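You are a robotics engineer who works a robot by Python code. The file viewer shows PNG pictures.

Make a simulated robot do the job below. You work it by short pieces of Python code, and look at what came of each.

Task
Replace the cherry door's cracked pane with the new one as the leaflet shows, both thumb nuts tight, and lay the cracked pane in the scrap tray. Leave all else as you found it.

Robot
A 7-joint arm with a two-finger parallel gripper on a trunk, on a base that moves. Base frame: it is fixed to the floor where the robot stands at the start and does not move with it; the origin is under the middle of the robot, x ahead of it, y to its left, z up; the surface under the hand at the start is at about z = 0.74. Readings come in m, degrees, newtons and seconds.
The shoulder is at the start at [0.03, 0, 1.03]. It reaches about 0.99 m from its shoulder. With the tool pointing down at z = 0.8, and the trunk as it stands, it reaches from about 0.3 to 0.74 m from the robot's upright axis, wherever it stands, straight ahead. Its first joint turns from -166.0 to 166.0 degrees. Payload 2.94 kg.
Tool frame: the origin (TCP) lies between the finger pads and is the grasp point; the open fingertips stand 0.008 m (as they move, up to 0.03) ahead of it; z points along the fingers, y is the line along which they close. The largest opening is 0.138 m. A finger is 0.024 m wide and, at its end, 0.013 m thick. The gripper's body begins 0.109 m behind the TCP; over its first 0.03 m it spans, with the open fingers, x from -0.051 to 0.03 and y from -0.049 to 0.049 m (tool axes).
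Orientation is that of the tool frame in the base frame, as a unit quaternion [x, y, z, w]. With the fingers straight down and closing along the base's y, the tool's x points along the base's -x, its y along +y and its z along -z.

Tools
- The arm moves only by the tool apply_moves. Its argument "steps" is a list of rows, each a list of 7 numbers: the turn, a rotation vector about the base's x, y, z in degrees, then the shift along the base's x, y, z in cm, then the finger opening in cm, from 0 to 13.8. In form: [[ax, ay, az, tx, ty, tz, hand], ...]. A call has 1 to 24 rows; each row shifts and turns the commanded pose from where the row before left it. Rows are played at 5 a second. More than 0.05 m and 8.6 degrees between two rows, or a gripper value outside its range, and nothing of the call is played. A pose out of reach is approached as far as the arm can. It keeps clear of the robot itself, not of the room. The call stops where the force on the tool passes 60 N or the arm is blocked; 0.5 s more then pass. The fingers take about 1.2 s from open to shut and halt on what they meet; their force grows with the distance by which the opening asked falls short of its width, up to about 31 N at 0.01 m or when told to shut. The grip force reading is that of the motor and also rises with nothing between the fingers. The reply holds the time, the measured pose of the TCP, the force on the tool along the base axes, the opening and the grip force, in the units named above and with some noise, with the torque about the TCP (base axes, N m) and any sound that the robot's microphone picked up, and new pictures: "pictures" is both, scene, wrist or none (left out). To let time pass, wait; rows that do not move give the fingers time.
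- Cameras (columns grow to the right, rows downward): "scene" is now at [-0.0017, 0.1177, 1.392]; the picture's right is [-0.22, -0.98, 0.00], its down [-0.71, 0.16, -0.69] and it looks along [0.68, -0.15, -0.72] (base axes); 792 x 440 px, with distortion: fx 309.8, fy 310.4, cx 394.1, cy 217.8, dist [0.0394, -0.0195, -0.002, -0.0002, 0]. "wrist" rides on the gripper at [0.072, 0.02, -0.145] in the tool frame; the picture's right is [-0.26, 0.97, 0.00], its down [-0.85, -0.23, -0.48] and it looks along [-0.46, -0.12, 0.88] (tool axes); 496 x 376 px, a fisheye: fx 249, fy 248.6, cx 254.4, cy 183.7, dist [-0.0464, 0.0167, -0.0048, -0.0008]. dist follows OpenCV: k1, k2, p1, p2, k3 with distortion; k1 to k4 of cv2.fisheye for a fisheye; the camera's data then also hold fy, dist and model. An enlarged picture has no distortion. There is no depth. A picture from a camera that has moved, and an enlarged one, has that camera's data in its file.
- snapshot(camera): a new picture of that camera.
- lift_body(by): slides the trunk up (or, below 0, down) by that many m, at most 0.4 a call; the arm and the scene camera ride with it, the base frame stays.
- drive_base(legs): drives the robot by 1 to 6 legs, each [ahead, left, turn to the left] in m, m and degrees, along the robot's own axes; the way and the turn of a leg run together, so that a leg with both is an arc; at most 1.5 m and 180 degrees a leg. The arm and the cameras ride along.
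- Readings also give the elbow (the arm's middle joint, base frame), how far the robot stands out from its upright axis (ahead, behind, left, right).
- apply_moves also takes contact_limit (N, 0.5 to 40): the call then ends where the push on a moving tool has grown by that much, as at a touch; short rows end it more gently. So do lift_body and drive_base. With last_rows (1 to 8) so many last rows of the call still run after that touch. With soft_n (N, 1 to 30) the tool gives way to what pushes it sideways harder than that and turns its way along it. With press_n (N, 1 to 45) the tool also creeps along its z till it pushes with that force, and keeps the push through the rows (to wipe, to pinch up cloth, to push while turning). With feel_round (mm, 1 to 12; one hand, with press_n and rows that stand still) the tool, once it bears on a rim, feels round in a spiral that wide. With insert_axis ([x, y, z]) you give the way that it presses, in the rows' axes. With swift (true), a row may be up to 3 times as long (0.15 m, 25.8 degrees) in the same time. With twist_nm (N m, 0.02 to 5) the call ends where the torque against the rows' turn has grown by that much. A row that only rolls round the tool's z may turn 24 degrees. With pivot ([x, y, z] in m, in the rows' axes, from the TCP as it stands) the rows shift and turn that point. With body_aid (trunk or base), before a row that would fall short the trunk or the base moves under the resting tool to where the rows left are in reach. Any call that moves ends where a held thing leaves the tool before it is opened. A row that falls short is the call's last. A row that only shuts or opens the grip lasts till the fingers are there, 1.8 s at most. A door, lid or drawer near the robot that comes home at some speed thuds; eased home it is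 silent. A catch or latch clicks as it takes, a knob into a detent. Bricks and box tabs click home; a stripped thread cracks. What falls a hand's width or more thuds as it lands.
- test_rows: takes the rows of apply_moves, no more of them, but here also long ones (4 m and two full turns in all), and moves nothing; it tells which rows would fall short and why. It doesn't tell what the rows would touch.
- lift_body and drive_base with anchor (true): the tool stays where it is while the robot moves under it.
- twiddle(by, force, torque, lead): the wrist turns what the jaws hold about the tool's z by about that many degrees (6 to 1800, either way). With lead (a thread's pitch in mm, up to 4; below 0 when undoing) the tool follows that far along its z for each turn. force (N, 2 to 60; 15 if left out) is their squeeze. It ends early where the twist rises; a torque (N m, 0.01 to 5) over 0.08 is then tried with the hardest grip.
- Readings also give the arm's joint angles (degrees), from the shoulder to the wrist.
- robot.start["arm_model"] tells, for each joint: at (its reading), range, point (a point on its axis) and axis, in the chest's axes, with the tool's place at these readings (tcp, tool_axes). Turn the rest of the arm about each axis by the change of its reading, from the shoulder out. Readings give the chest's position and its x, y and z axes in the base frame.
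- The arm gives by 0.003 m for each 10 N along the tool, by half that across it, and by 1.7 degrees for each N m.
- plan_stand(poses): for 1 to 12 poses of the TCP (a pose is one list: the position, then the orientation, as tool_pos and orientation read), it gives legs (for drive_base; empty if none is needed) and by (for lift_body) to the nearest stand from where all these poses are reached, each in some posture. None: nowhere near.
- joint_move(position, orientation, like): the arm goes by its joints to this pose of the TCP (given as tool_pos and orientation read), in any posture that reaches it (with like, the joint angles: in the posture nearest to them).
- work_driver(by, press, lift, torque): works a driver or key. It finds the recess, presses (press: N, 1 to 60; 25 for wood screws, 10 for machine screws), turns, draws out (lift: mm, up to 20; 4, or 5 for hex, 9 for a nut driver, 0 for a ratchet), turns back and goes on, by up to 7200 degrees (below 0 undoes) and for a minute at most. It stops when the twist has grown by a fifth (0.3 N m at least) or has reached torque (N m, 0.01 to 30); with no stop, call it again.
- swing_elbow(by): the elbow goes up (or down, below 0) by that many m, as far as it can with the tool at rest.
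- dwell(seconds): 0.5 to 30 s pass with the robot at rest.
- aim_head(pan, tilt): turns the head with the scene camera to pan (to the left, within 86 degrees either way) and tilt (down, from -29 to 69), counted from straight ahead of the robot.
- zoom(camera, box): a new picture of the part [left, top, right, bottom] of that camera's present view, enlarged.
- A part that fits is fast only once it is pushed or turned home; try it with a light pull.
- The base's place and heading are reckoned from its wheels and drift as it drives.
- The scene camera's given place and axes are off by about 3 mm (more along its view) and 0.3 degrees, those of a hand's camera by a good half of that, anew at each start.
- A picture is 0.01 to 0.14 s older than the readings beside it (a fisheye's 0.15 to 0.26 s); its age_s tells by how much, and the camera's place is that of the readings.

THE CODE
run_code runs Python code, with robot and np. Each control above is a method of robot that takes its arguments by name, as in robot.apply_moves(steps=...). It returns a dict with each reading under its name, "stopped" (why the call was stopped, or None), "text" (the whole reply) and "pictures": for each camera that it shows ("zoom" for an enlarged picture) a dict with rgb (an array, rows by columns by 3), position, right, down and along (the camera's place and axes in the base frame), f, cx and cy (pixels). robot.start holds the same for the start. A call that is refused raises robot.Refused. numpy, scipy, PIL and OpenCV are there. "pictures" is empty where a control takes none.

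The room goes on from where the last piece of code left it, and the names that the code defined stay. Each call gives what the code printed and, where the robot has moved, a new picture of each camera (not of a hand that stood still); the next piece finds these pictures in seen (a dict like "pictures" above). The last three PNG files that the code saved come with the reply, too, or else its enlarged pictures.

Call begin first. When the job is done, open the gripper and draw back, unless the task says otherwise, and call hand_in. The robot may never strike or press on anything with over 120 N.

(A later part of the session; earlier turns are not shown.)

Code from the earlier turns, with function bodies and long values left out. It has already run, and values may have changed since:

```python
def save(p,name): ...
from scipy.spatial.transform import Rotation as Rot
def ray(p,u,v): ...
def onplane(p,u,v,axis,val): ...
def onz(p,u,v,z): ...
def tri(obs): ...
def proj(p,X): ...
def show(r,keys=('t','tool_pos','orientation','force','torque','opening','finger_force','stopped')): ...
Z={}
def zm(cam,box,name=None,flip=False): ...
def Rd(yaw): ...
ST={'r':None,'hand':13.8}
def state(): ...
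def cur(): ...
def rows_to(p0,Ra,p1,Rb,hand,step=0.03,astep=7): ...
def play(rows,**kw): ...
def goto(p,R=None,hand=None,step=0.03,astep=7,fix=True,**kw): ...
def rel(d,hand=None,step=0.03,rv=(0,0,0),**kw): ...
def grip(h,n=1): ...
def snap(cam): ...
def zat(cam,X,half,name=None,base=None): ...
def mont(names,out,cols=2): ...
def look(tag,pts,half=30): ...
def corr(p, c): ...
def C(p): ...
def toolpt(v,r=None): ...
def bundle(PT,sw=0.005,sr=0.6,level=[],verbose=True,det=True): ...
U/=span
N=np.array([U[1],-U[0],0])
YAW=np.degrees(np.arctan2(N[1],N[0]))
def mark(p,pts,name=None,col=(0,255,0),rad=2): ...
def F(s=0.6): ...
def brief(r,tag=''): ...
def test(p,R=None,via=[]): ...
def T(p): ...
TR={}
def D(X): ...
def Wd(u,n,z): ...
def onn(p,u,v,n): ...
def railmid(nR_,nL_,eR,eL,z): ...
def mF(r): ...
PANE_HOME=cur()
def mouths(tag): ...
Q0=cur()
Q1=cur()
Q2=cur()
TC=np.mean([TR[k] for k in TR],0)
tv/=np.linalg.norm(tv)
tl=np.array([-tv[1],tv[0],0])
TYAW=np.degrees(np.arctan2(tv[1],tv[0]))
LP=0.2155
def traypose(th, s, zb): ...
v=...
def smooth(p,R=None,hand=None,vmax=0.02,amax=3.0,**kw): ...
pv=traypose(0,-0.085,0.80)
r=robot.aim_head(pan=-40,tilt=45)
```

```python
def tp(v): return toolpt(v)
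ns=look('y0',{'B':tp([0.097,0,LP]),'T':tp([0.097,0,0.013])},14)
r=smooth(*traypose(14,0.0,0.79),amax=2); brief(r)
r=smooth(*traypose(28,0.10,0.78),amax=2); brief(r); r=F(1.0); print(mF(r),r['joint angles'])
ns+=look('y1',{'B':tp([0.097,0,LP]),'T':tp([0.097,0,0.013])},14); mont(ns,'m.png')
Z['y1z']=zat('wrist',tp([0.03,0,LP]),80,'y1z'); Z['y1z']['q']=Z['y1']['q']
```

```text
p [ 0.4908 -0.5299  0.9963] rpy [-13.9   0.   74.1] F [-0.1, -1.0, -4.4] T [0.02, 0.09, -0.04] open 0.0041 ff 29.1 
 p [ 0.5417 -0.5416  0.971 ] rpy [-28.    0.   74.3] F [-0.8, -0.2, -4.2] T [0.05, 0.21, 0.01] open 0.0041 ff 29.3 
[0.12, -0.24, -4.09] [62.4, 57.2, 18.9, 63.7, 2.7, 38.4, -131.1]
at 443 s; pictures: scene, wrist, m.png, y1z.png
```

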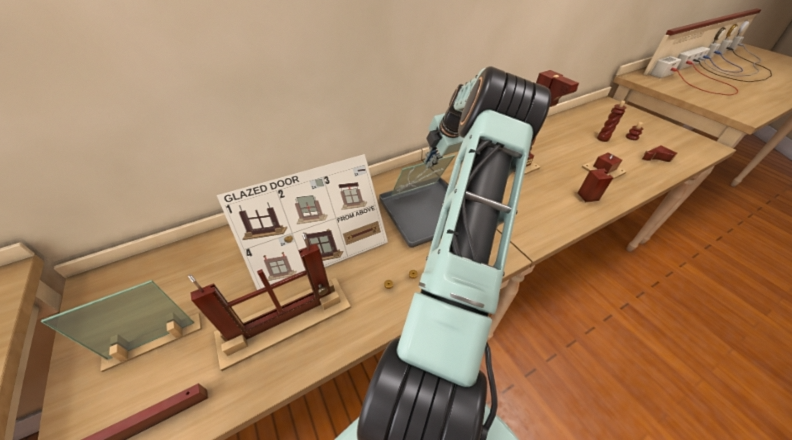

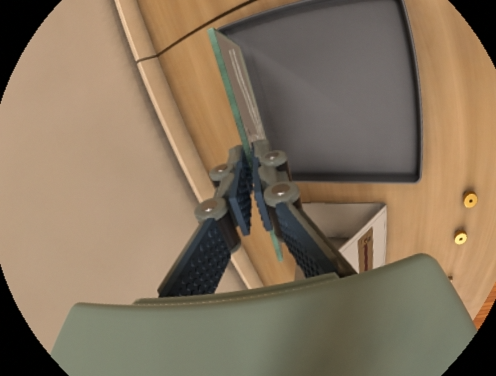

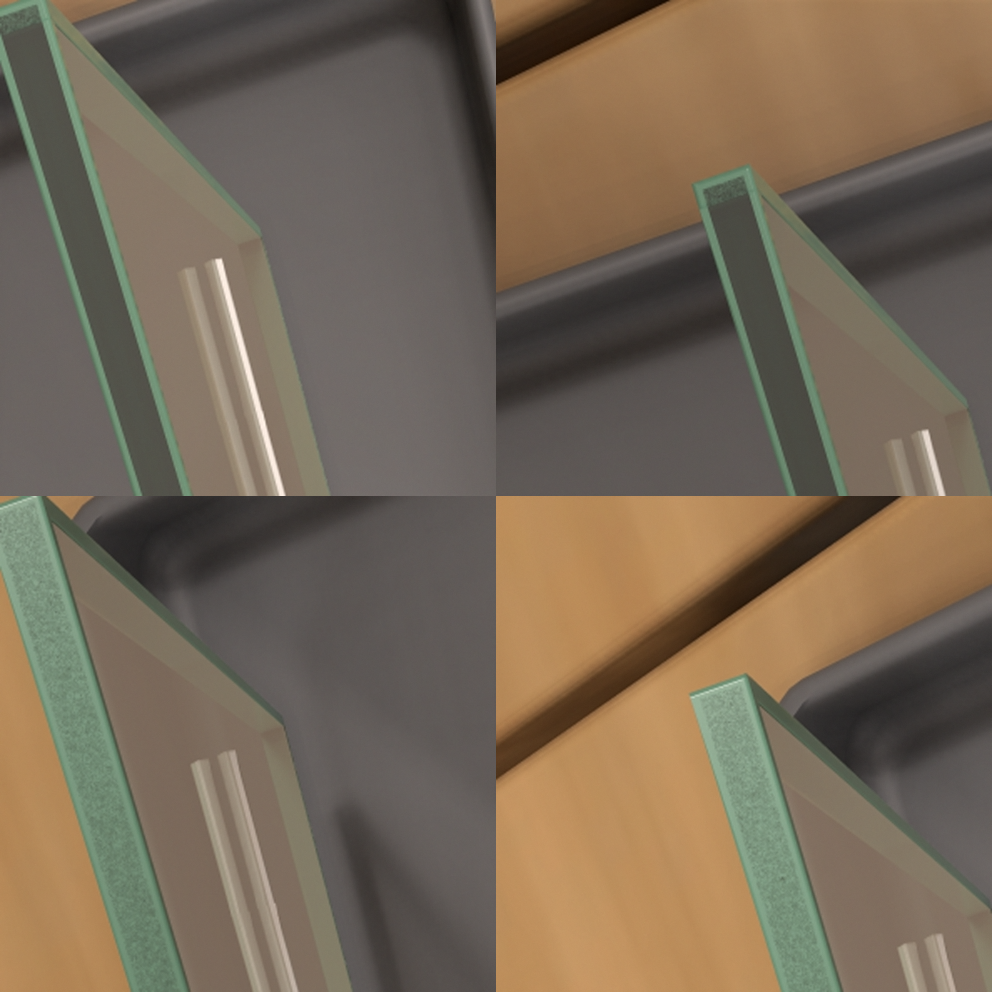

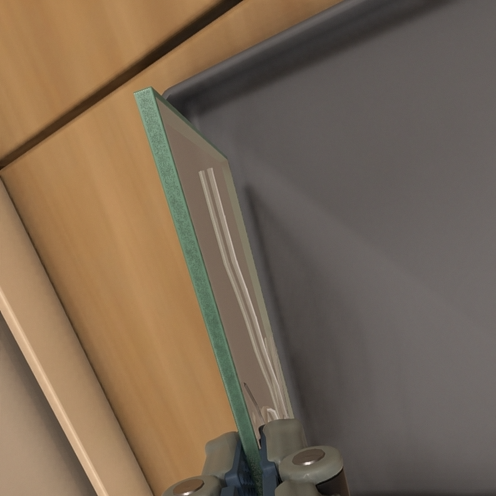

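```python
for k,(u,v) in dict(a=(283,723-496)).items(): print(onz(T('y1B'),u,v,LP)*1000, onz(T('y0B'),261,237,LP)*1000)
r=rel(np.array([0,0,-0.02])+0.012*tv,step=0.005,contact_limit=2); brief(r)
r=rel([0,0,-0.025],step=0.0015,contact_limit=1.8); brief(r); r=F(1.0); print(mF(r)); brief(r)
B=tp([0,0.003,LP]); print(B,(B-TC)@tv,(B-TC)@tl)
look('y2',{}); Z['y2z']=zat('wrist',tp([0.07,0,LP]),40,'y2z'); Z['y2z']['q']=Z['y2']['q']
zat('scene',B+0.09*tl,25,'t1')
```

```text
[ 97.8783   6.2538 215.5   ] [ 97.4909   2.3232 215.5   ]
 p [ 0.5513 -0.5455  0.9507] rpy [-28.    0.   74.3] F [0.0, 0.1, -3.8] T [0.07, 0.21, 0.0] open 0.0041 ff 29.1 
STOPPED stopped in row 11: the force on the tool changed by as much as was asked; the commanded pose now lies on the row's line, as far along as the tool got
 p [ 0.5527 -0.5445  0.9369] rpy [-28.2  -0.1  74.4] F [-0.3, -1.2, -2.1] T [-0.06, 0.13, -0.05] open 0.0041 ff 29.2 stopped in row 11: the force on the tool changed by as much as was asked; the commanded pose now lies on the row's line, as far along as the tool got
[-0.21, 0.0, -2.85]
 p [ 0.5527 -0.5446  0.9369] rpy [-28.4   0.   74.4] F [-0.4, -0.1, -2.8] T [-0.03, 0.14, 0.04] open 0.0041 ff 29.1 
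[ 0.6487 -0.5714  0.7458] 0.11093413445618251 0.0017518601736085484
at 449 s; pictures: scene, wrist, y2z.png, t1.png
```

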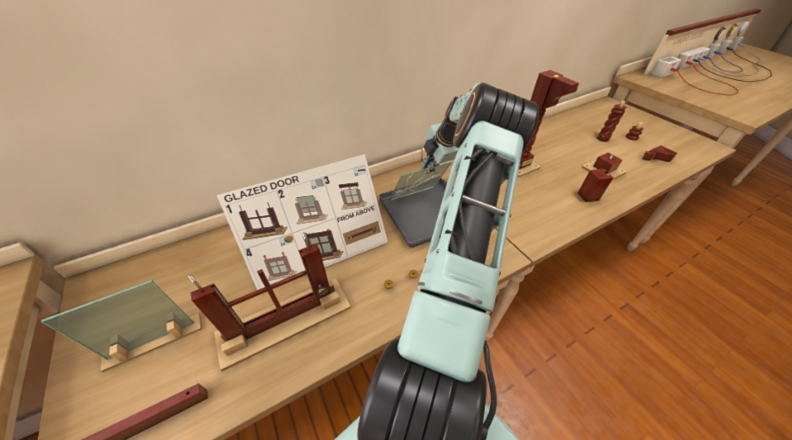

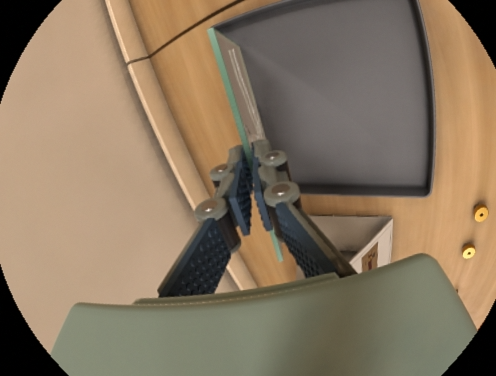

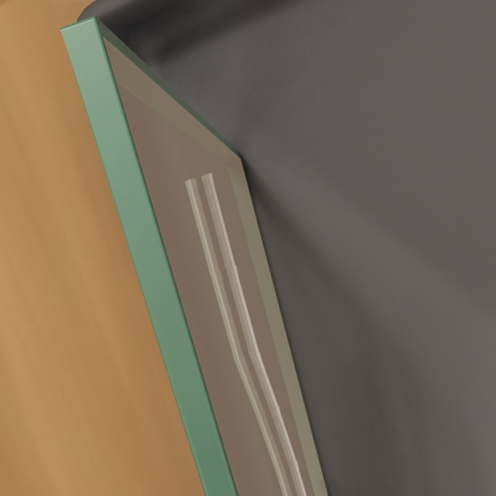

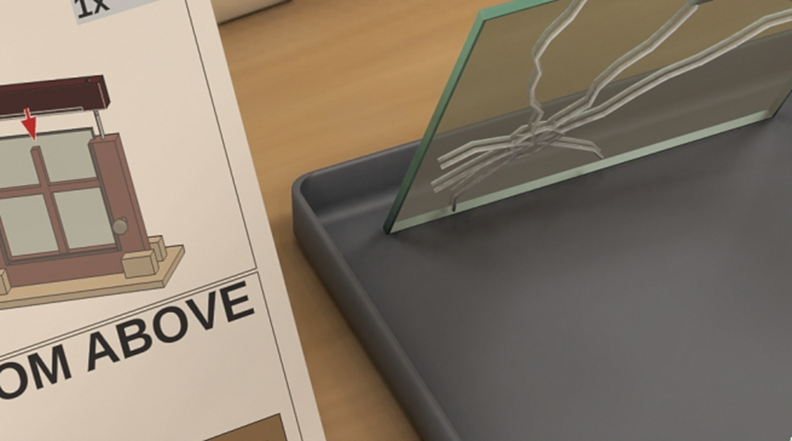

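```python
def arc_rows(Pv,ang,n,hand,shift=np.zeros(3)):
    p0,_=cur(); rows=[]; prev=p0
    for i in range(1,n+1):
        p=Pv+Rot.from_rotvec(-np.radians(ang*i/n)*tl).apply(p0-Pv)+shift*i/n
        rows.append([*map(float,-ang/n*tl),*map(float,(p-prev)*100),float(hand)]); prev=p
    return rows
Pv=tp([0,0.004,LP]); print(Pv)
print(robot.test_rows(steps=arc_rows(Pv,45,15,0))['text'])
for k in range(2):
    r=play(arc_rows(Pv,18,12,0,shift=0.004*tv),contact_limit=5); Pv=Pv+0.004*tv; st=r['stopped']
    r=F(0.8); brief(r); print(mF(r),r['joint angles'],r['elbow'])
    if st: break
look('y3',{}); Z['y3z']=zat('wrist',tp([0.05,0,LP]),70,'y3z'); Z['y3z']['q']=Z['y3']['q']
zat('scene',TC,45,'t1')
```

```text
[ 0.647  -0.5713  0.7449]
every row is in reach
 p [ 0.504  -0.532   0.8988] rpy [-46.1  -0.   74.4] F [-0.5, -1.0, -1.9] T [-0.13, 0.14, -0.08] open 0.0041 ff 29.4 
[-0.39, 0.32, -1.78] [86.9, 66.7, 42.8, 86.2, 2.7, 7.4, -153.4] [0.0719, -0.3412, 1.2977]
 p [ 0.4684 -0.5207  0.8433] rpy [-64.2   0.1  74.5] F [-0.2, -0.2, -1.3] T [0.08, 0.04, 0.07] open 0.0041 ff 29.4 
[0.19, 0.31, -2.35] [109.8, 96.9, 63.5, 91.7, -16.4, -1.0, -171.7] [-0.0609, -0.3419, 1.1219]
at 457 s; pictures: scene, wrist, y3z.png, t1.png
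```

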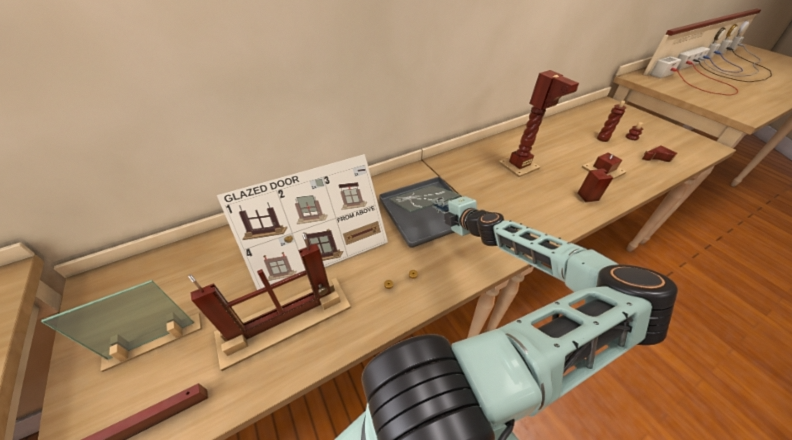

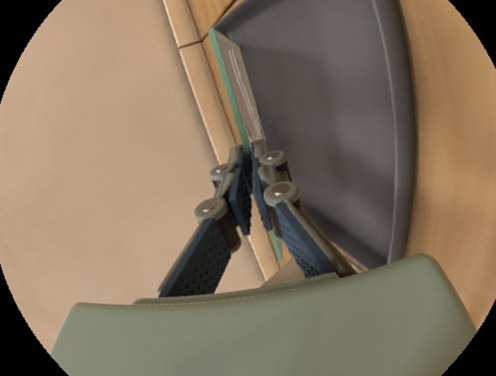

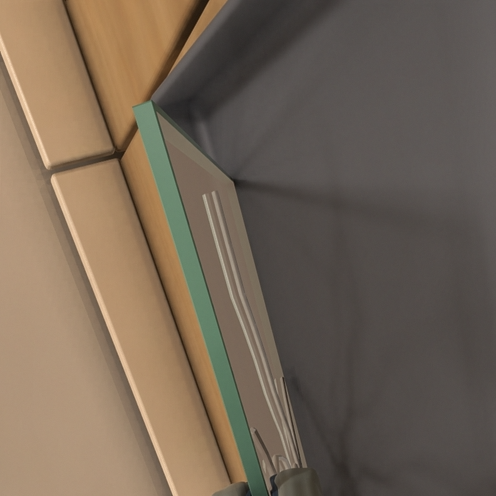

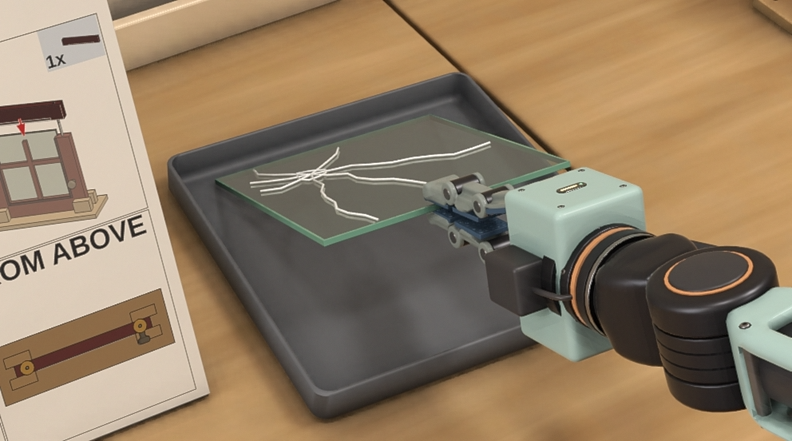

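```python
r=play([[0,0,0,0,0,0,h] for h in (0.5,0.9,1.3,1.7,2.1,2.5,2.9,3.3,3.7)]); r=F(0.8); brief(r); print(mF(r))
zat('scene',tp([0,0,0.05]),30,'t1')
w=ST['r']['opening']; cp=np.array([0,w/2,0.0135])
E0=tp(cp); print(E0,(E0-TC)@tv,np.linalg.norm(E0-Pv),np.degrees(np.arccos((E0[2]-Pv[2])/np.linalg.norm(E0-Pv))))
def follow(dphi,dth,n):
    p0,Ra=cur(); E=p0+Ra.apply(cp); rows=[]; prev=p0
    for i in range(1,n+1):
        Ei=Pv+Rot.from_rotvec(-np.radians(dphi*i/n)*tl).apply(E-Pv)
        Ri=Rot.from_rotvec(-np.radians(dth*i/n)*tl)*Ra
        p=Ei-Ri.apply(cp)
        rows.append([*map(float,-dth/n*tl),*map(float,(p-prev)*100),float(ST['hand'])]); prev=p
    return rows
print(robot.test_rows(steps=follow(14,-21,14))['text'])
```

```text
p [ 0.468  -0.5222  0.8436] rpy [-64.2   0.2  74.4] F [-0.9, -0.2, -1.4] T [0.01, 0.02, -0.01] open 0.0372 ff 0.8 
[-0.65, -0.15, -1.56]
[ 0.4719 -0.5234  0.821 ] -0.07230691477591529 0.20424553711959967 68.14220585246896
every row is in reach
at 460 s; pictures: scene, wrist, t1.png
```

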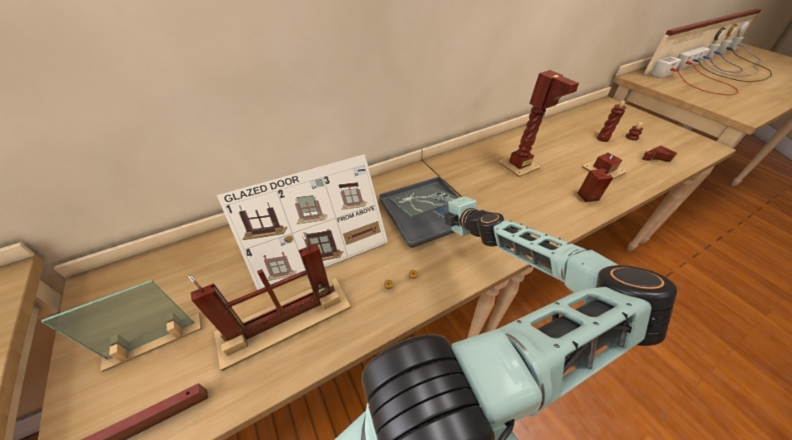

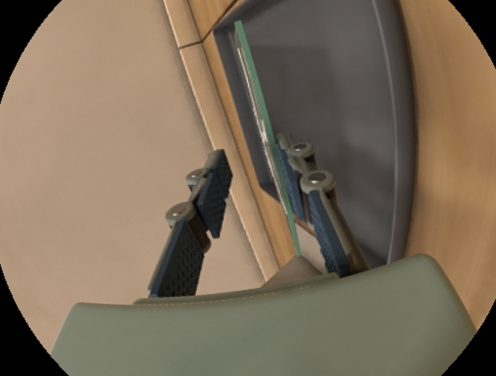

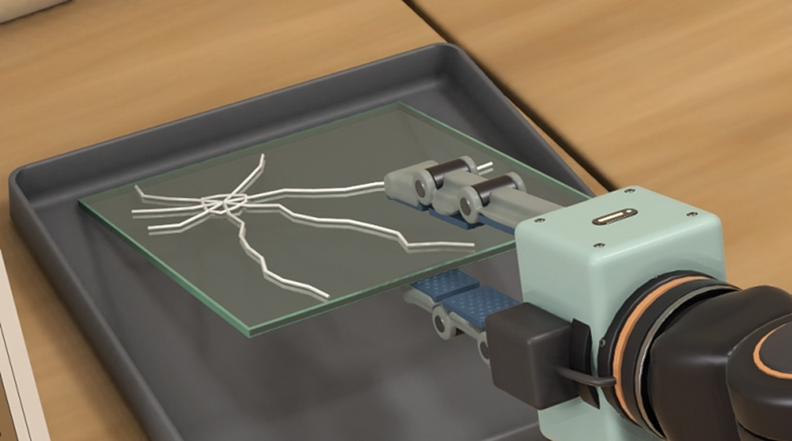

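```python
r=play(follow(10,-8,12)); r=F(0.6); brief(r); print(mF(r),r['joint angles'])
zat('scene',tp([0,0,0.03]),22,'t0')
E=tp(cp); print(E,(E-TC)@tv)
if mF(r)[2]<-0.8:
    r=play(follow(4.0,-12,10),contact_limit=3); r=F(0.6); brief(r); print(mF(r),r['joint angles'])
    E=tp(cp); print(E,(E-TC)@tv)
zat('scene',tp([0,0,0.03]),22,'t1')
```

```text
p [ 0.4619 -0.5203  0.8109] rpy [-56.4   0.1  74.4] F [0.1, 1.2, -1.5] T [-0.01, 0.02, 0.02] open 0.0372 ff 1.1 
[0.0, 0.23, -2.07] [104.0, 90.5, 56.1, 89.8, -13.1, -1.5, -166.6]
[ 0.4628 -0.5206  0.7879] -0.08179629670999762
 p [ 0.4646 -0.5206  0.7973] rpy [-44.2  -0.   74.6] F [0.8, 0.7, -1.1] T [0.05, -0.01, 0.04] open 0.0372 ff 0.3 
[-0.41, -0.03, -1.79] [90.8, 78.0, 42.7, 86.2, -4.5, 2.5, -156.7]
[ 0.4608 -0.5195  0.7747] -0.08399325267835363
at 467 s; pictures: scene, wrist, t0.png, t1.png
```

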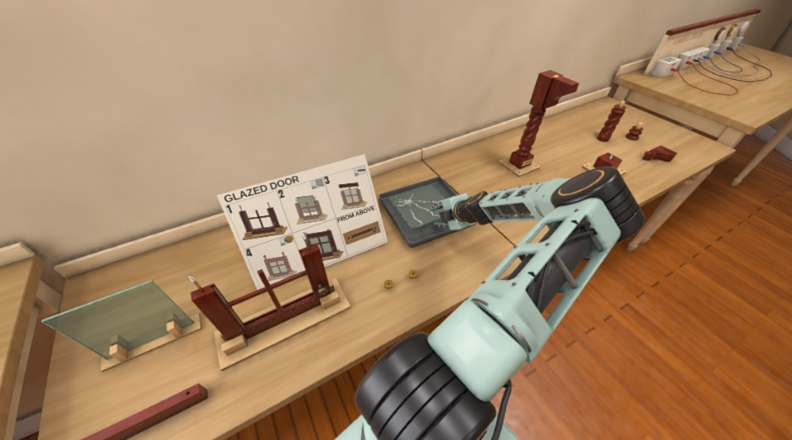

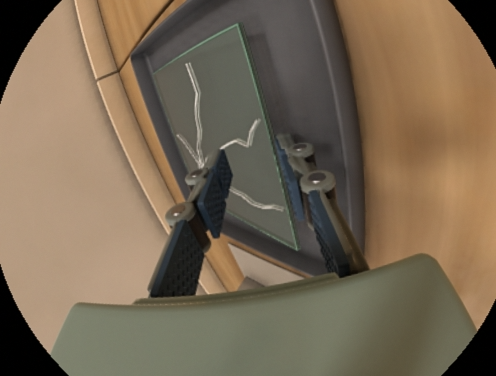

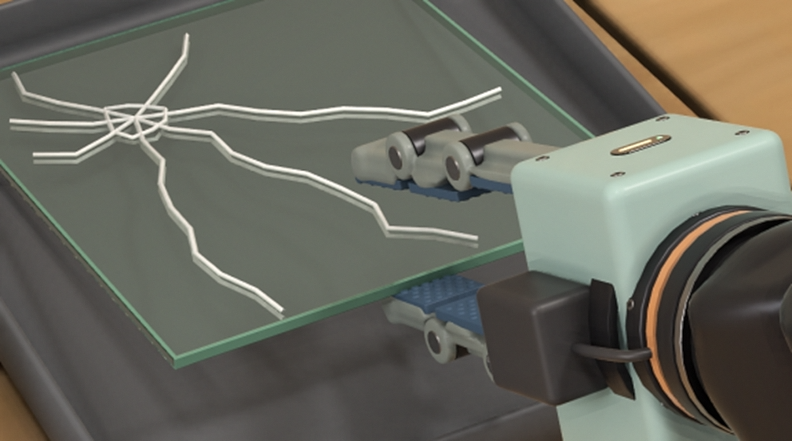

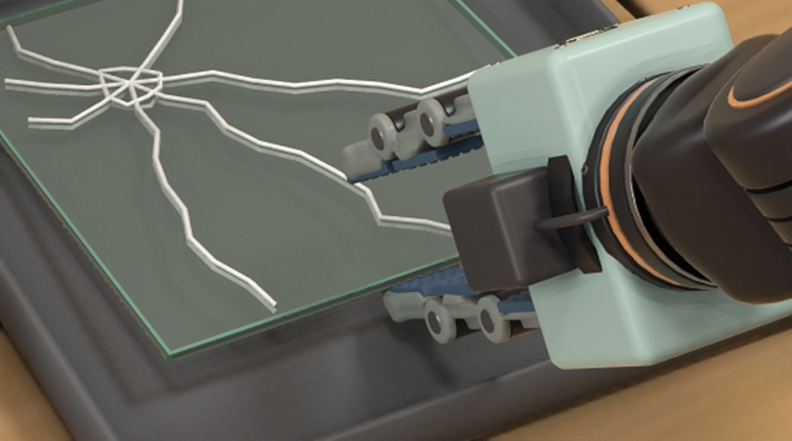

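```python
r=rel([0,0,-0.009],step=0.001,contact_limit=2); brief(r); r=F(0.6); print(mF(r))
if True:
    r=rel(-0.010*tv+np.array([0,0,0.0005]),step=0.001,contact_limit=3); brief(r); r=F(0.6); print(mF(r)); 
zat('scene',tp([0,0,0.03]),22,'t1')
look('y4',{'M':tp([0.0,0.02,0.03])},45); save(Z['y4M'],'m.png')
```

```text
p [ 0.464  -0.5211  0.787 ] rpy [-44.2  -0.   74.6] F [-0.8, -0.4, -1.7] T [-0.03, 0.02, 0.04] open 0.0372 ff 0.8 
[-0.54, 0.2, -1.97]
 p [ 0.4546 -0.5183  0.7887] rpy [-44.2  -0.   74.6] F [-0.5, 0.0, -0.2] T [0.0, -0.03, -0.01] open 0.0372 ff 0.1 
[0.0, 0.0, 0.15]
at 473 s; pictures: scene, wrist, t1.png, m.png
```

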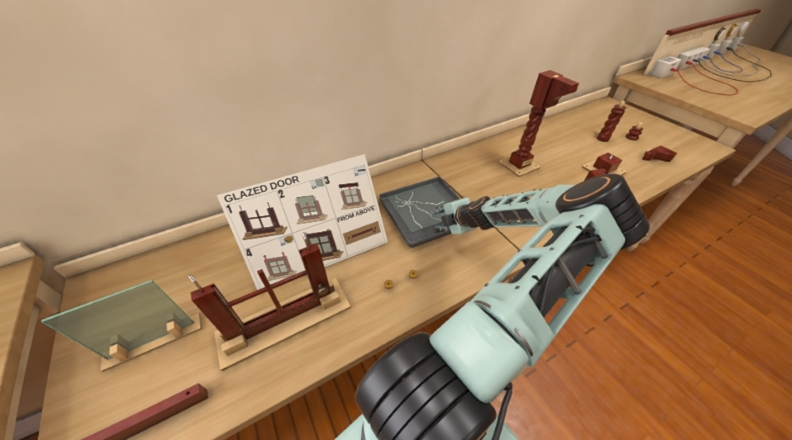

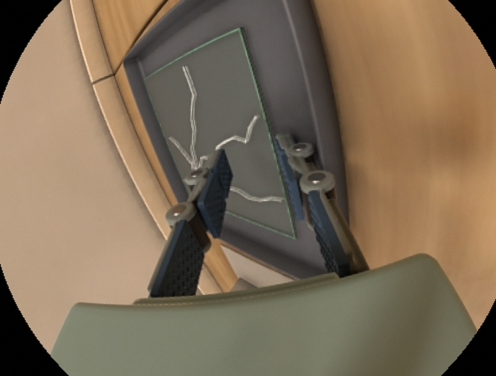

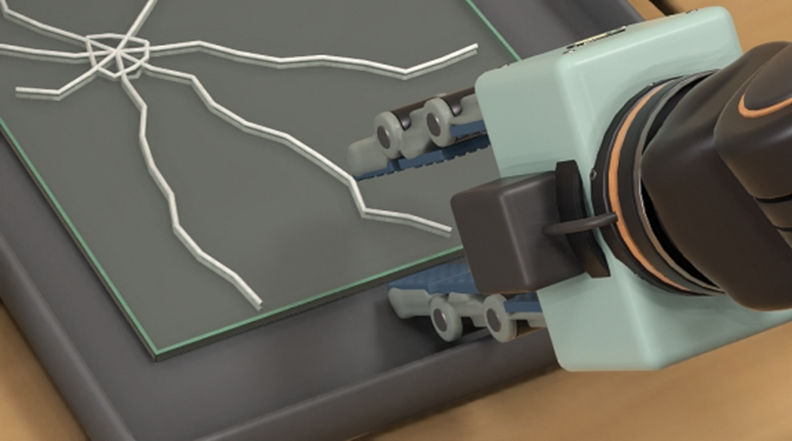

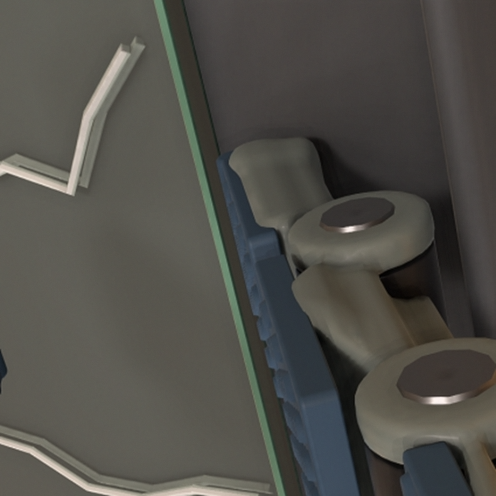

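```python
_,Ra=cur()
r=rel(Ra.apply([0,0,-0.03])+np.array([0,0,0.015]),step=0.005); brief(r)
r=rel([0,0,0.08],step=0.02); brief(r)
r=goto([0.44,-0.49,1.0],Rd(TYAW+90),astep=4); brief(r); print(r['joint angles'],r['elbow'])
look('y5',{}); zat('wrist',TC,90,'t0')
r=goto([0.41,-0.25,1.13],Rd(YAW+90),fix=False); brief(r)
r=goto([0.45,0.05,1.13],Rd(YAW+90),fix=False); brief(r)
zat('scene',TC,45,'t1')
r=robot.aim_head(pan=-5,tilt=50); print(ST['r']['joint angles'],ST['r']['elbow'])
```

```text
p [ 0.4348 -0.5141  0.8254] rpy [-44.2  -0.   74.6] F [-0.6, -1.0, -0.9] T [0.02, 0.06, 0.01] open 0.0372 ff 0.0 
 p [ 0.4333 -0.5123  0.905 ] rpy [-44.2   0.   74.5] F [-0.4, -0.3, -0.2] T [0.0, 0.02, -0.01] open 0.0372 ff 0.0 
 p [ 0.4406 -0.4897  1.0004] rpy [-0.2  0.3 74.1] F [0.3, 0.1, -0.2] T [0.01, 0.01, -0.03] open 0.0372 ff 0.1 
[56.8, 51.9, 13.5, 61.7, -11.6, 67.2, -118.0] [0.2009, -0.2503, 1.375]
 p [ 0.4115 -0.2504  1.1304] rpy [-0.2 -0.  79.3] F [-0.4, -0.4, 0.5] T [0.05, 0.05, 0.0] open 0.0372 ff 0.0 
 p [0.4474 0.0494 1.1294] rpy [-0.1 -0.2 79.3] F [0.3, -0.2, -0.4] T [0.01, -0.01, 0.0] open 0.0372 ff 0.0 
[22.6, 11.0, 32.9, 107.4, -6.5, 63.4, -66.6] [0.1265, -0.0206, 1.5281]
at 487 s; pictures: scene, wrist, t0.png, t1.png
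```

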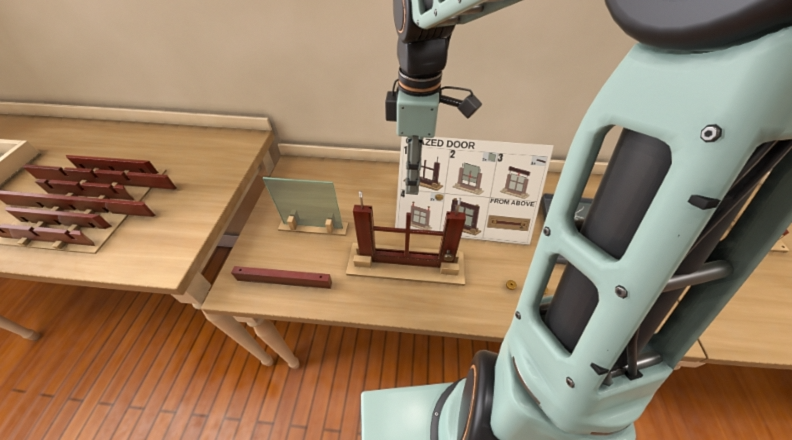

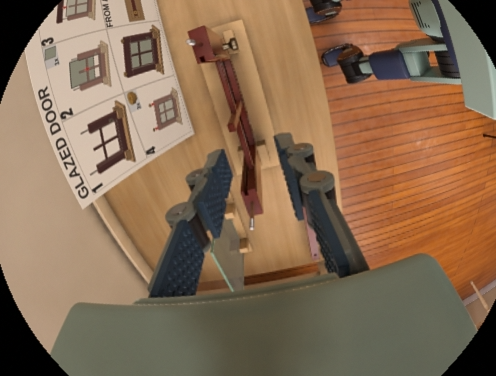

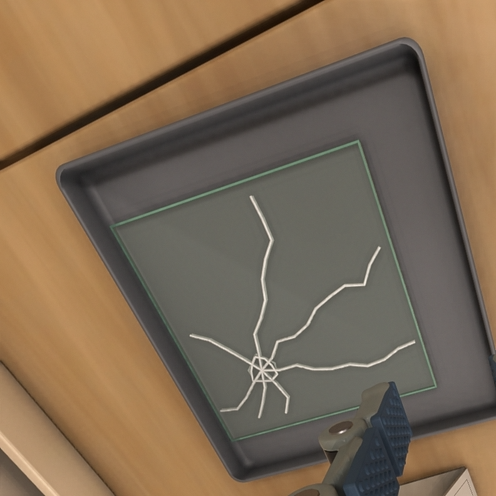

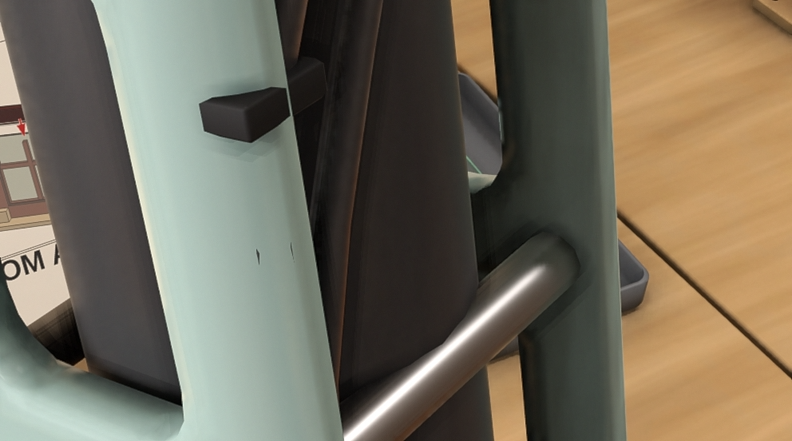

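```python
r=robot.lift_body(by=0.05); ST['r']=r; brief(r); print(r['chest position'])
r=goto(Wd(0.25,0.06,1.10),Rd(YAW+90)); brief(r); print(r['joint angles'])
ns=look('n0',{'R':Wd(0.212,0.108,0.95),'L':Wd(0.406,0.108,0.95)},18); mont(ns,'m.png')
zat('scene',Wd(0.309,0.108,0.86),45,'ns0')
```

```text
p [0.4471 0.0488 1.1792] rpy [-0.1 -0.2 79.3] F [0.0, -0.6, -0.2] T [0.01, 0.02, -0.03] open 0.0372 ff 0.0 
[0.0009, 0.0003, 1.2279]
 p [0.588  0.2799 1.1021] rpy [ 0.1  0.2 79.3] F [0.9, 0.4, 0.3] T [0.01, 0.03, -0.03] open 0.0372 ff 0.1 
[-11.0, 49.3, 30.9, 62.6, -24.0, 74.2, -39.9]
at 492 s; pictures: scene, wrist, m.png, ns0.png
```

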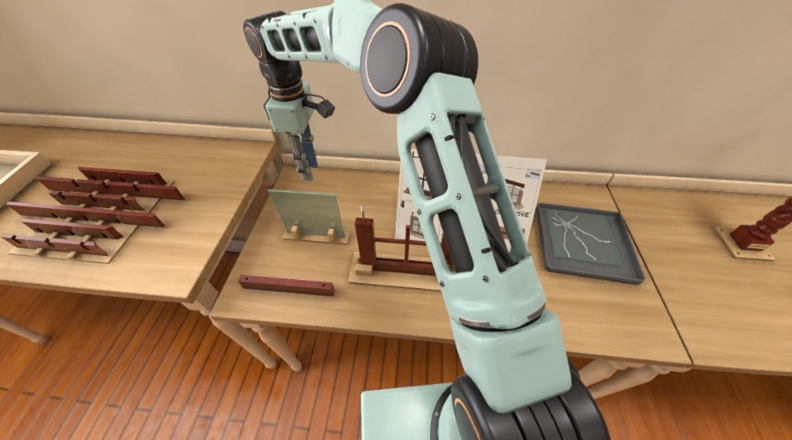

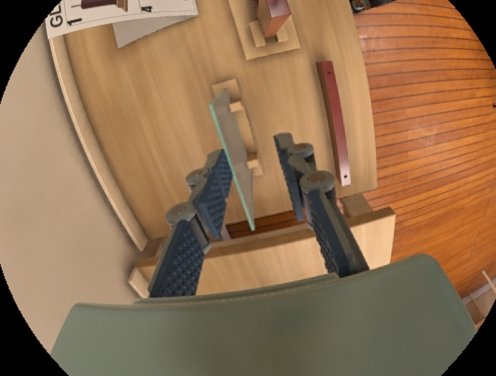

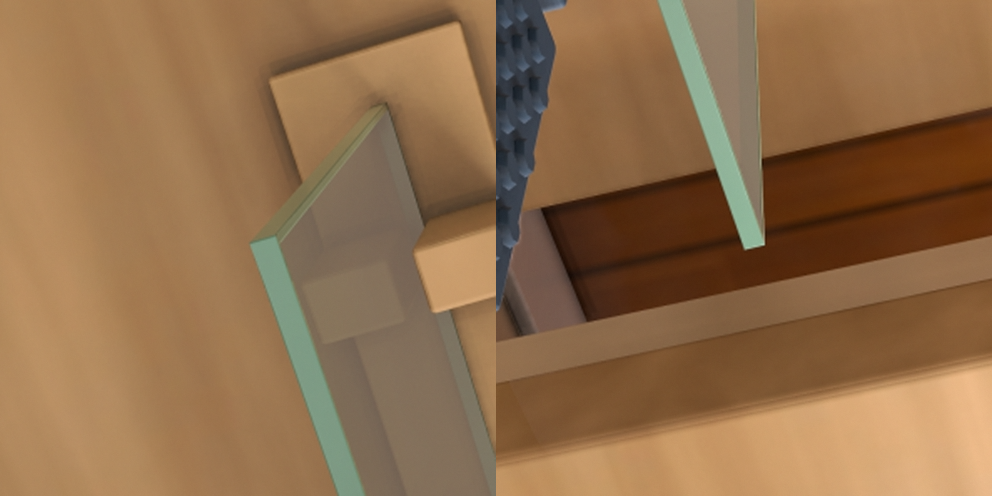

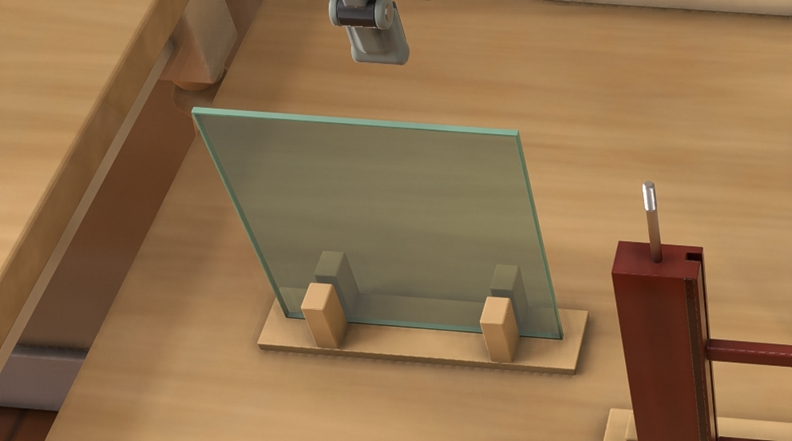

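```python
NP={}
for k,a,n,b in (('TRb',(519,131),'n0R',(251,243)),('TRf',(518,136),'n0R',(275,236)),('TLb',(193,107),'n0L',(249,250)),('TLf',(192,112),'n0L',(269,245)),('BRf',(562,339),'n0R',(386,105)),('blk',(481,323),'n0R',(434,312))):
    X,e=tri([(C('ns0'),*a),(C(n),*b)]); NP[k]=X; print(k,D(X)*1000,e)
NC=np.mean([NP[k] for k in ('TRb','TRf','TLb','TLf')],0); dv=NP['TLb']+NP['TLf']-NP['TRb']-NP['TRf']; NYAW=np.degrees(np.arctan2(dv[1],dv[0])); print(NC,NYAW)
G=NC+np.array([0,0,0.0127])
test(G+[0,0,0.06],Rd(NYAW),via=[(G+[0,0,0.06],Rd(NYAW)),(G,None)])
```

```text
TRb [213.4769 108.2217 948.9131] [0.45, 0.45]
TRf [213.3853 104.4078 948.6283] [0.33, 0.33]
TLb [408.9463 108.1005 948.35  ] [1.17, 1.17]
TLf [408.0572 103.7291 948.8452] [0.89, 0.89]
BRf [212.1181 109.2116 744.5408] [1.66, 1.66]
blk [264.8844 111.0659 753.5082] [4.33, 4.33]
[0.6448 0.3333 0.9487] 79.36470272624048
every row is in reach
at 492 s; pictures: scene, wrist
```

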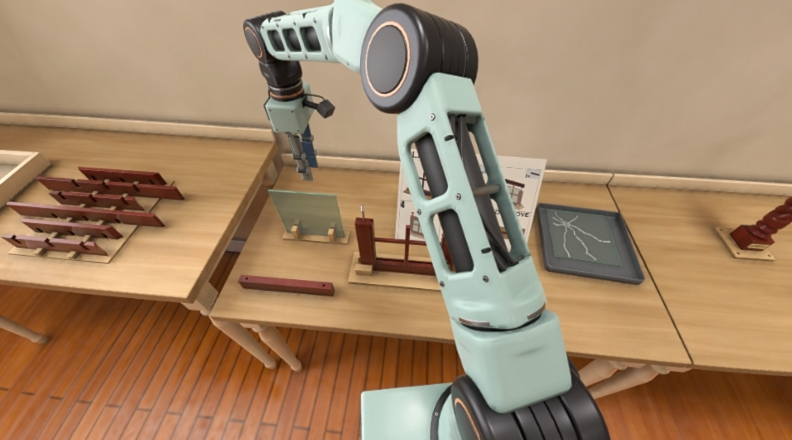

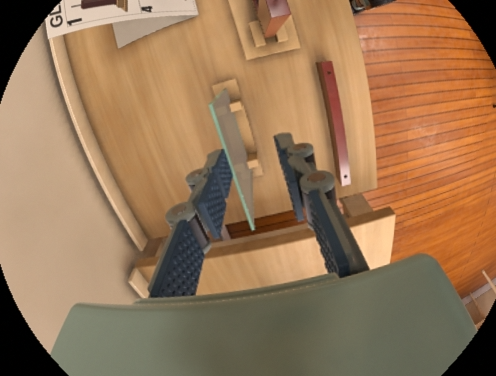

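```python
G=NC+np.array([0,0,0.0133])
r=goto(G+[0,0,0.045],Rd(79.3),hand=2.4,step=0.02); brief(r); print(r['joint angles'])
r=goto(G,Rd(79.3),step=0.004,contact_limit=3); brief(r); print(r['joint angles'],r['elbow'])
ns=look('n1',{'R':tp([0.096,0,0.0133]),'L':tp([-0.097,0,0.0133]),'B':tp([0.097,0,0.216])},16); mont(ns,'m.png',3)
zat('scene',Wd(0.309,0.108,0.86),45,'t1')
```

```text
p [0.6433 0.3332 1.0078] rpy [-0.2 -0.1 79.3] F [-0.3, -0.2, 0.2] T [-0.02, -0.02, 0.02] open 0.0238 ff 0.0 
[-21.0, 71.2, 27.6, 33.0, -26.6, 79.1, -43.4]
 p [0.6444 0.3337 0.9612] rpy [ 0.4 -0.  79.3] F [-0.8, -0.5, -0.2] T [0.03, -0.02, 0.03] open 0.0238 ff 0.1 
[-21.3, 75.4, 26.9, 32.1, -26.6, 76.1, -43.7] [0.3546, 0.1447, 1.2919]
at 498 s; pictures: scene, wrist, m.png, t1.png
```

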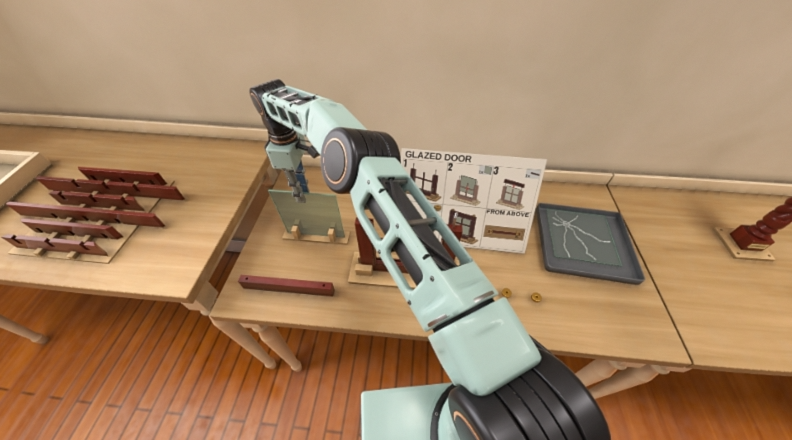

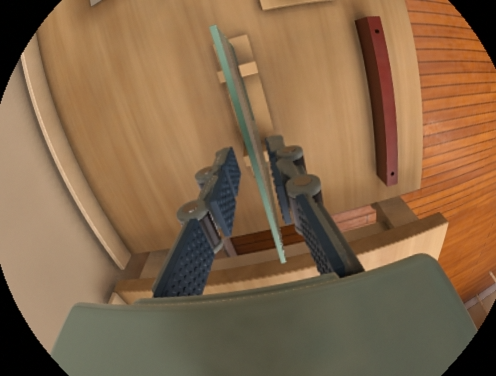

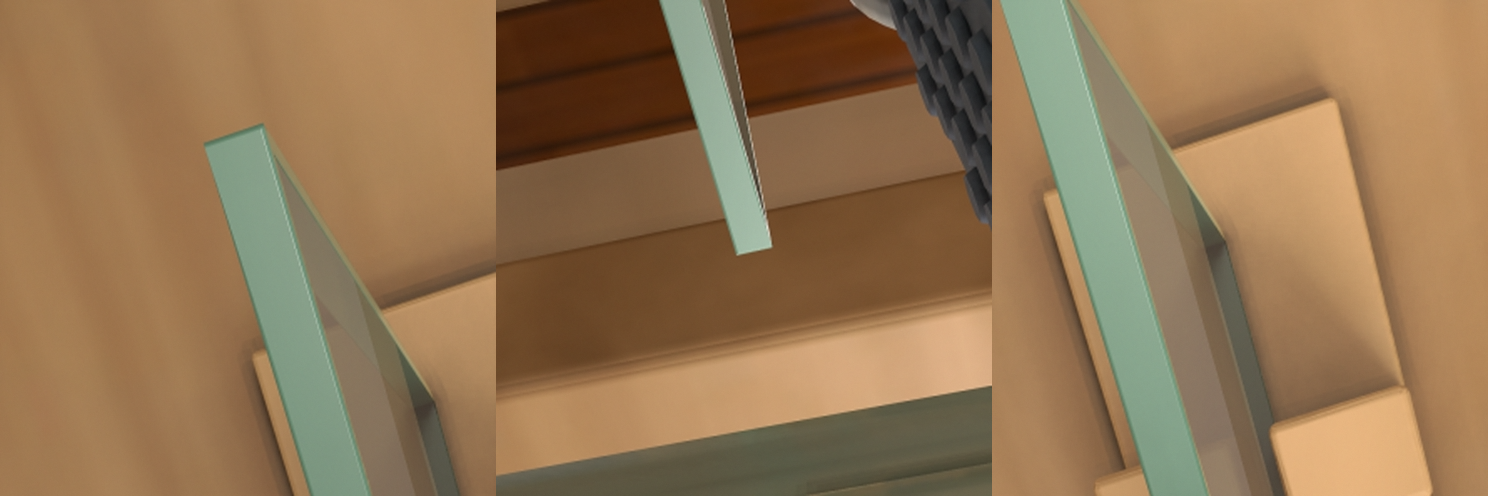

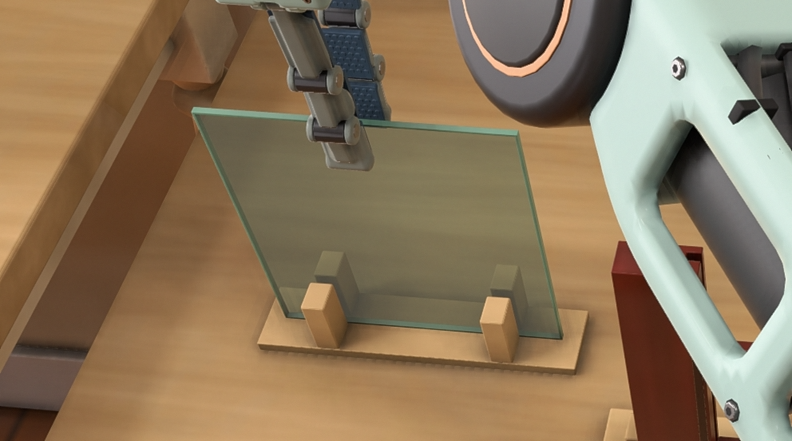

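```python
for zt in (0.011,0.0127):
    print('new',[ (onz(T(n),u,v,zt)*1000).round(1) for n,u,v in (('n1R',205,146),('n1R',263,125),('n1L',241,255),('n1L',276,247))])
print('old',[ (onz(T(n),u,v,0.0127)*1000).round(1) for n,u,v in (('p2R',181,183),('p2R',233,165),('p2L',214,271),('p2L',247,265))])
print('new bottom',onz(T('n1B'),234,242,0.2145)*1000,'old',onz(T('y0B'),261,237,LP)*1000)
```

```text
new [array([97.5, -0.2, 11. ]), array([97.6,  4. , 11. ]), array([-98.3,   0.2,  11. ]), array([-98.1,   4.3,  11. ])]
new [array([97.9, -0.4, 12.7]), array([97.9,  3.8, 12.7]), array([-100. ,   -0. ,   12.7]), array([-99.8,   4.2,  12.7])]
old [array([96.6, -2.4, 12.7]), array([96.6,  1.9, 12.7]), array([-97.4,  -1.5,  12.7]), array([-97.5,   2.4,  12.7])]
new bottom [ 98.2365  -2.3026 214.5   ] old [ 97.4909   2.3232 215.5   ]
at 498 s; pictures: none, as the robot has not moved
```

```python
r=rel(np.array([0,0,0.0035])+0.0018*N-0.0003*U,rv=-0.3*U); brief(r)
r=play([[0,0,0,0,0,0,h] for h in (2.0,1.6,1.2,0.8)]); brief(F(),'pre')
grip(0); r=F(1.0); brief(r,'grip'); print(mF(r))
ns=look('n2',{'R':tp([0.096,0,0.0133]),'L':tp([-0.097,0,0.0133]),'B':tp([0.097,0,0.216])},16)
r=rel([0,0,0.01],step=0.001,contact_limit=9); brief(r); r=F(1.0); print(mF(r))
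ns+=look('n3',{'R':tp([0.096,0,0.0133]),'L':tp([-0.097,0,0.0133]),'B':tp([0.097,0,0.216])},16); mont(ns,'m.png',3)
zat('scene',Wd(0.309,0.108,0.86),45,'t1')
```

```text
p [0.6473 0.3317 0.9654] rpy [-0.2 -0.1 79.3] F [-0.6, 0.7, -0.3] T [0.0, 0.02, 0.01] open 0.0238 ff 0.1 
pre p [0.6473 0.3318 0.9654] rpy [-0.2 -0.1 79.3] F [-0.4, -0.7, -0.4] T [0.0, -0.02, 0.04] open 0.0088 ff 0.0 
grip p [0.6473 0.3318 0.9653] rpy [-0.2 -0.1 79.3] F [0.0, -0.6, -0.3] T [0.0, -0.01, 0.0] open 0.0041 ff 29.3 
[0.02, 0.01, -0.06]
 p [0.6465 0.3333 0.9739] rpy [-0.2  0.1 79.3] F [0.2, -0.5, -4.1] T [-0.03, -0.03, 0.0] open 0.0041 ff 29.3 
[0.24, -0.27, -3.77]
at 507 s; pictures: scene, wrist, m.png, t1.png
```

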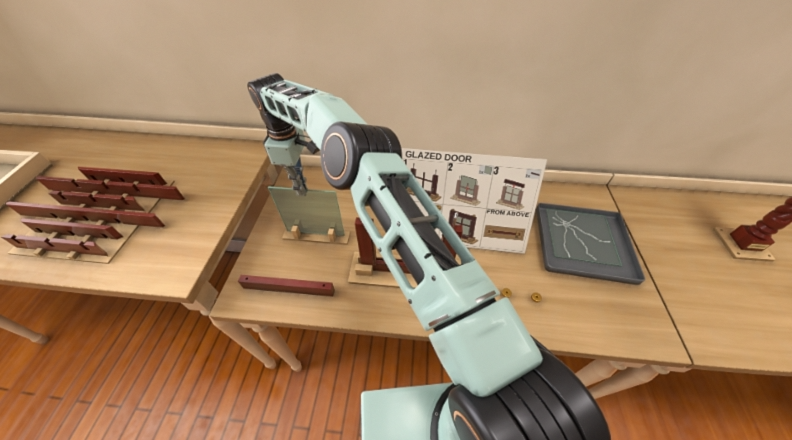

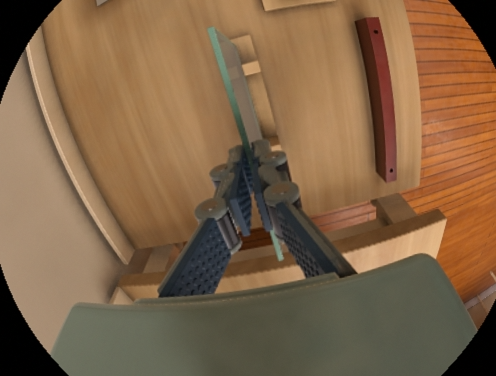

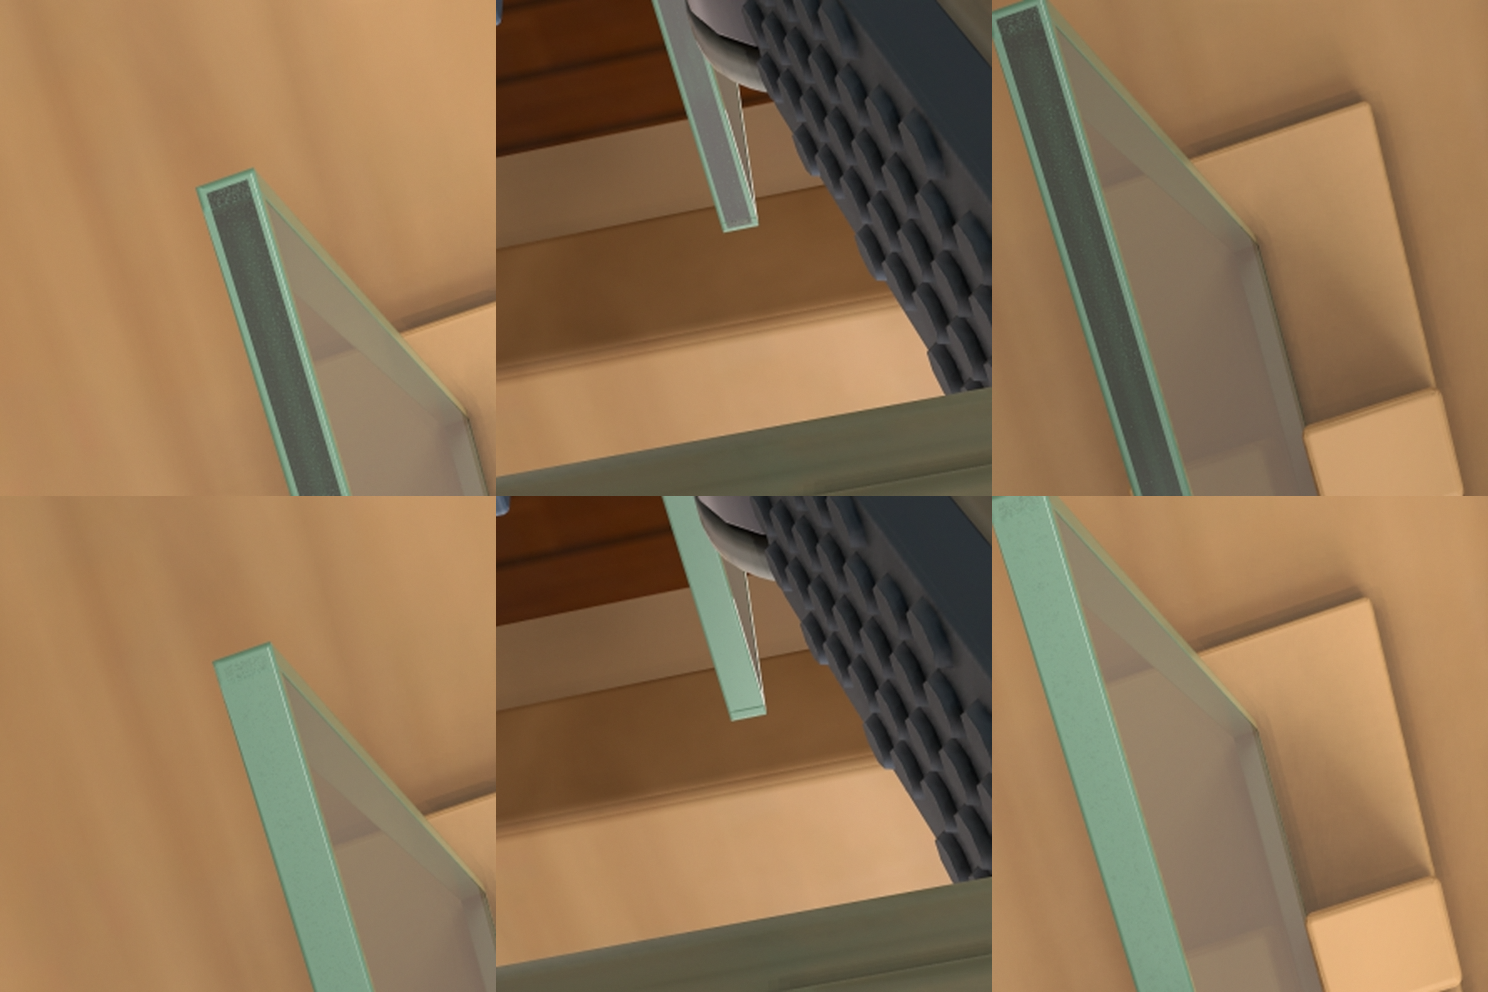

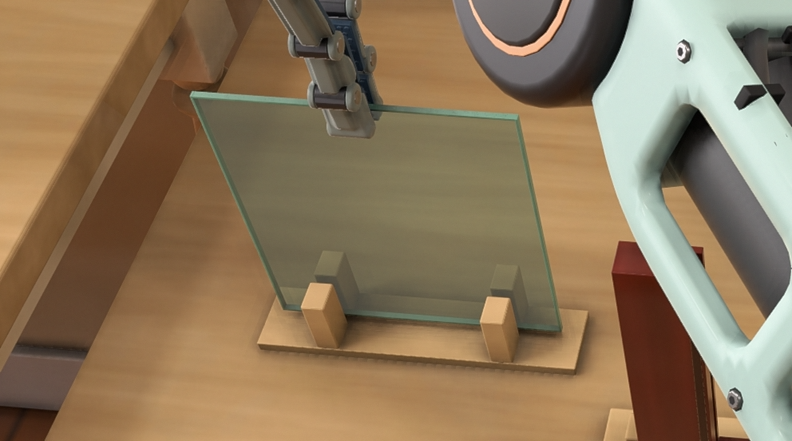

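```python
r=rel([0,0,0.05],step=0.004,contact_limit=5); brief(r)
zat('scene',Wd(0.309,0.108,0.86),45,'t0')
assert not r['stopped']
test(Wd(0,0.003,1.275),None,via=[(Wd(0.30,0.04,1.08),None),(Wd(0.28,-0.02,1.275),None)])
r=smooth(Wd(0.30,0.04,1.08),vmax=0.015); brief(r)
r=smooth(Wd(0.28,-0.02,1.275)); brief(r)
r=smooth(Wd(0,0.003,1.275)); brief(r); print(r['joint angles'])
print(D(Q0[0]),D(Q1[0]),D(Q2[0]),D(PANE_HOME[0]))
```

```text
p [0.647 0.334 1.024] rpy [-0.2 -0.1 79.3] F [-0.2, 0.5, -3.2] T [0.0, 0.01, 0.05] open 0.0041 ff 28.8 
every row is in reach
 p [0.5786 0.3331 1.0792] rpy [ 0.2  0.  79.3] F [-0.5, -0.1, -5.2] T [-0.02, 0.01, -0.01] open 0.0041 ff 28.6 
 p [0.5152 0.3265 1.2748] rpy [ 0.2  0.  79.3] F [-0.3, -1.1, -4.0] T [0.02, -0.01, -0.03] open 0.0041 ff 29.2 
 p [0.4858 0.048  1.2748] rpy [ 0.2 -0.1 79.3] F [0.9, -1.0, -3.9] T [0.03, 0.0, 0.04] open 0.0041 ff 29.2 
[18.3, 13.3, 29.4, 88.0, -6.4, 80.5, -67.7]
[0.0014 0.0037 1.1755] [0.0009 0.004  1.1901] [0.0002 0.003  1.1976] [-0.0002  0.003   1.0067]
at 520 s; pictures: scene, wrist, t0.png
```

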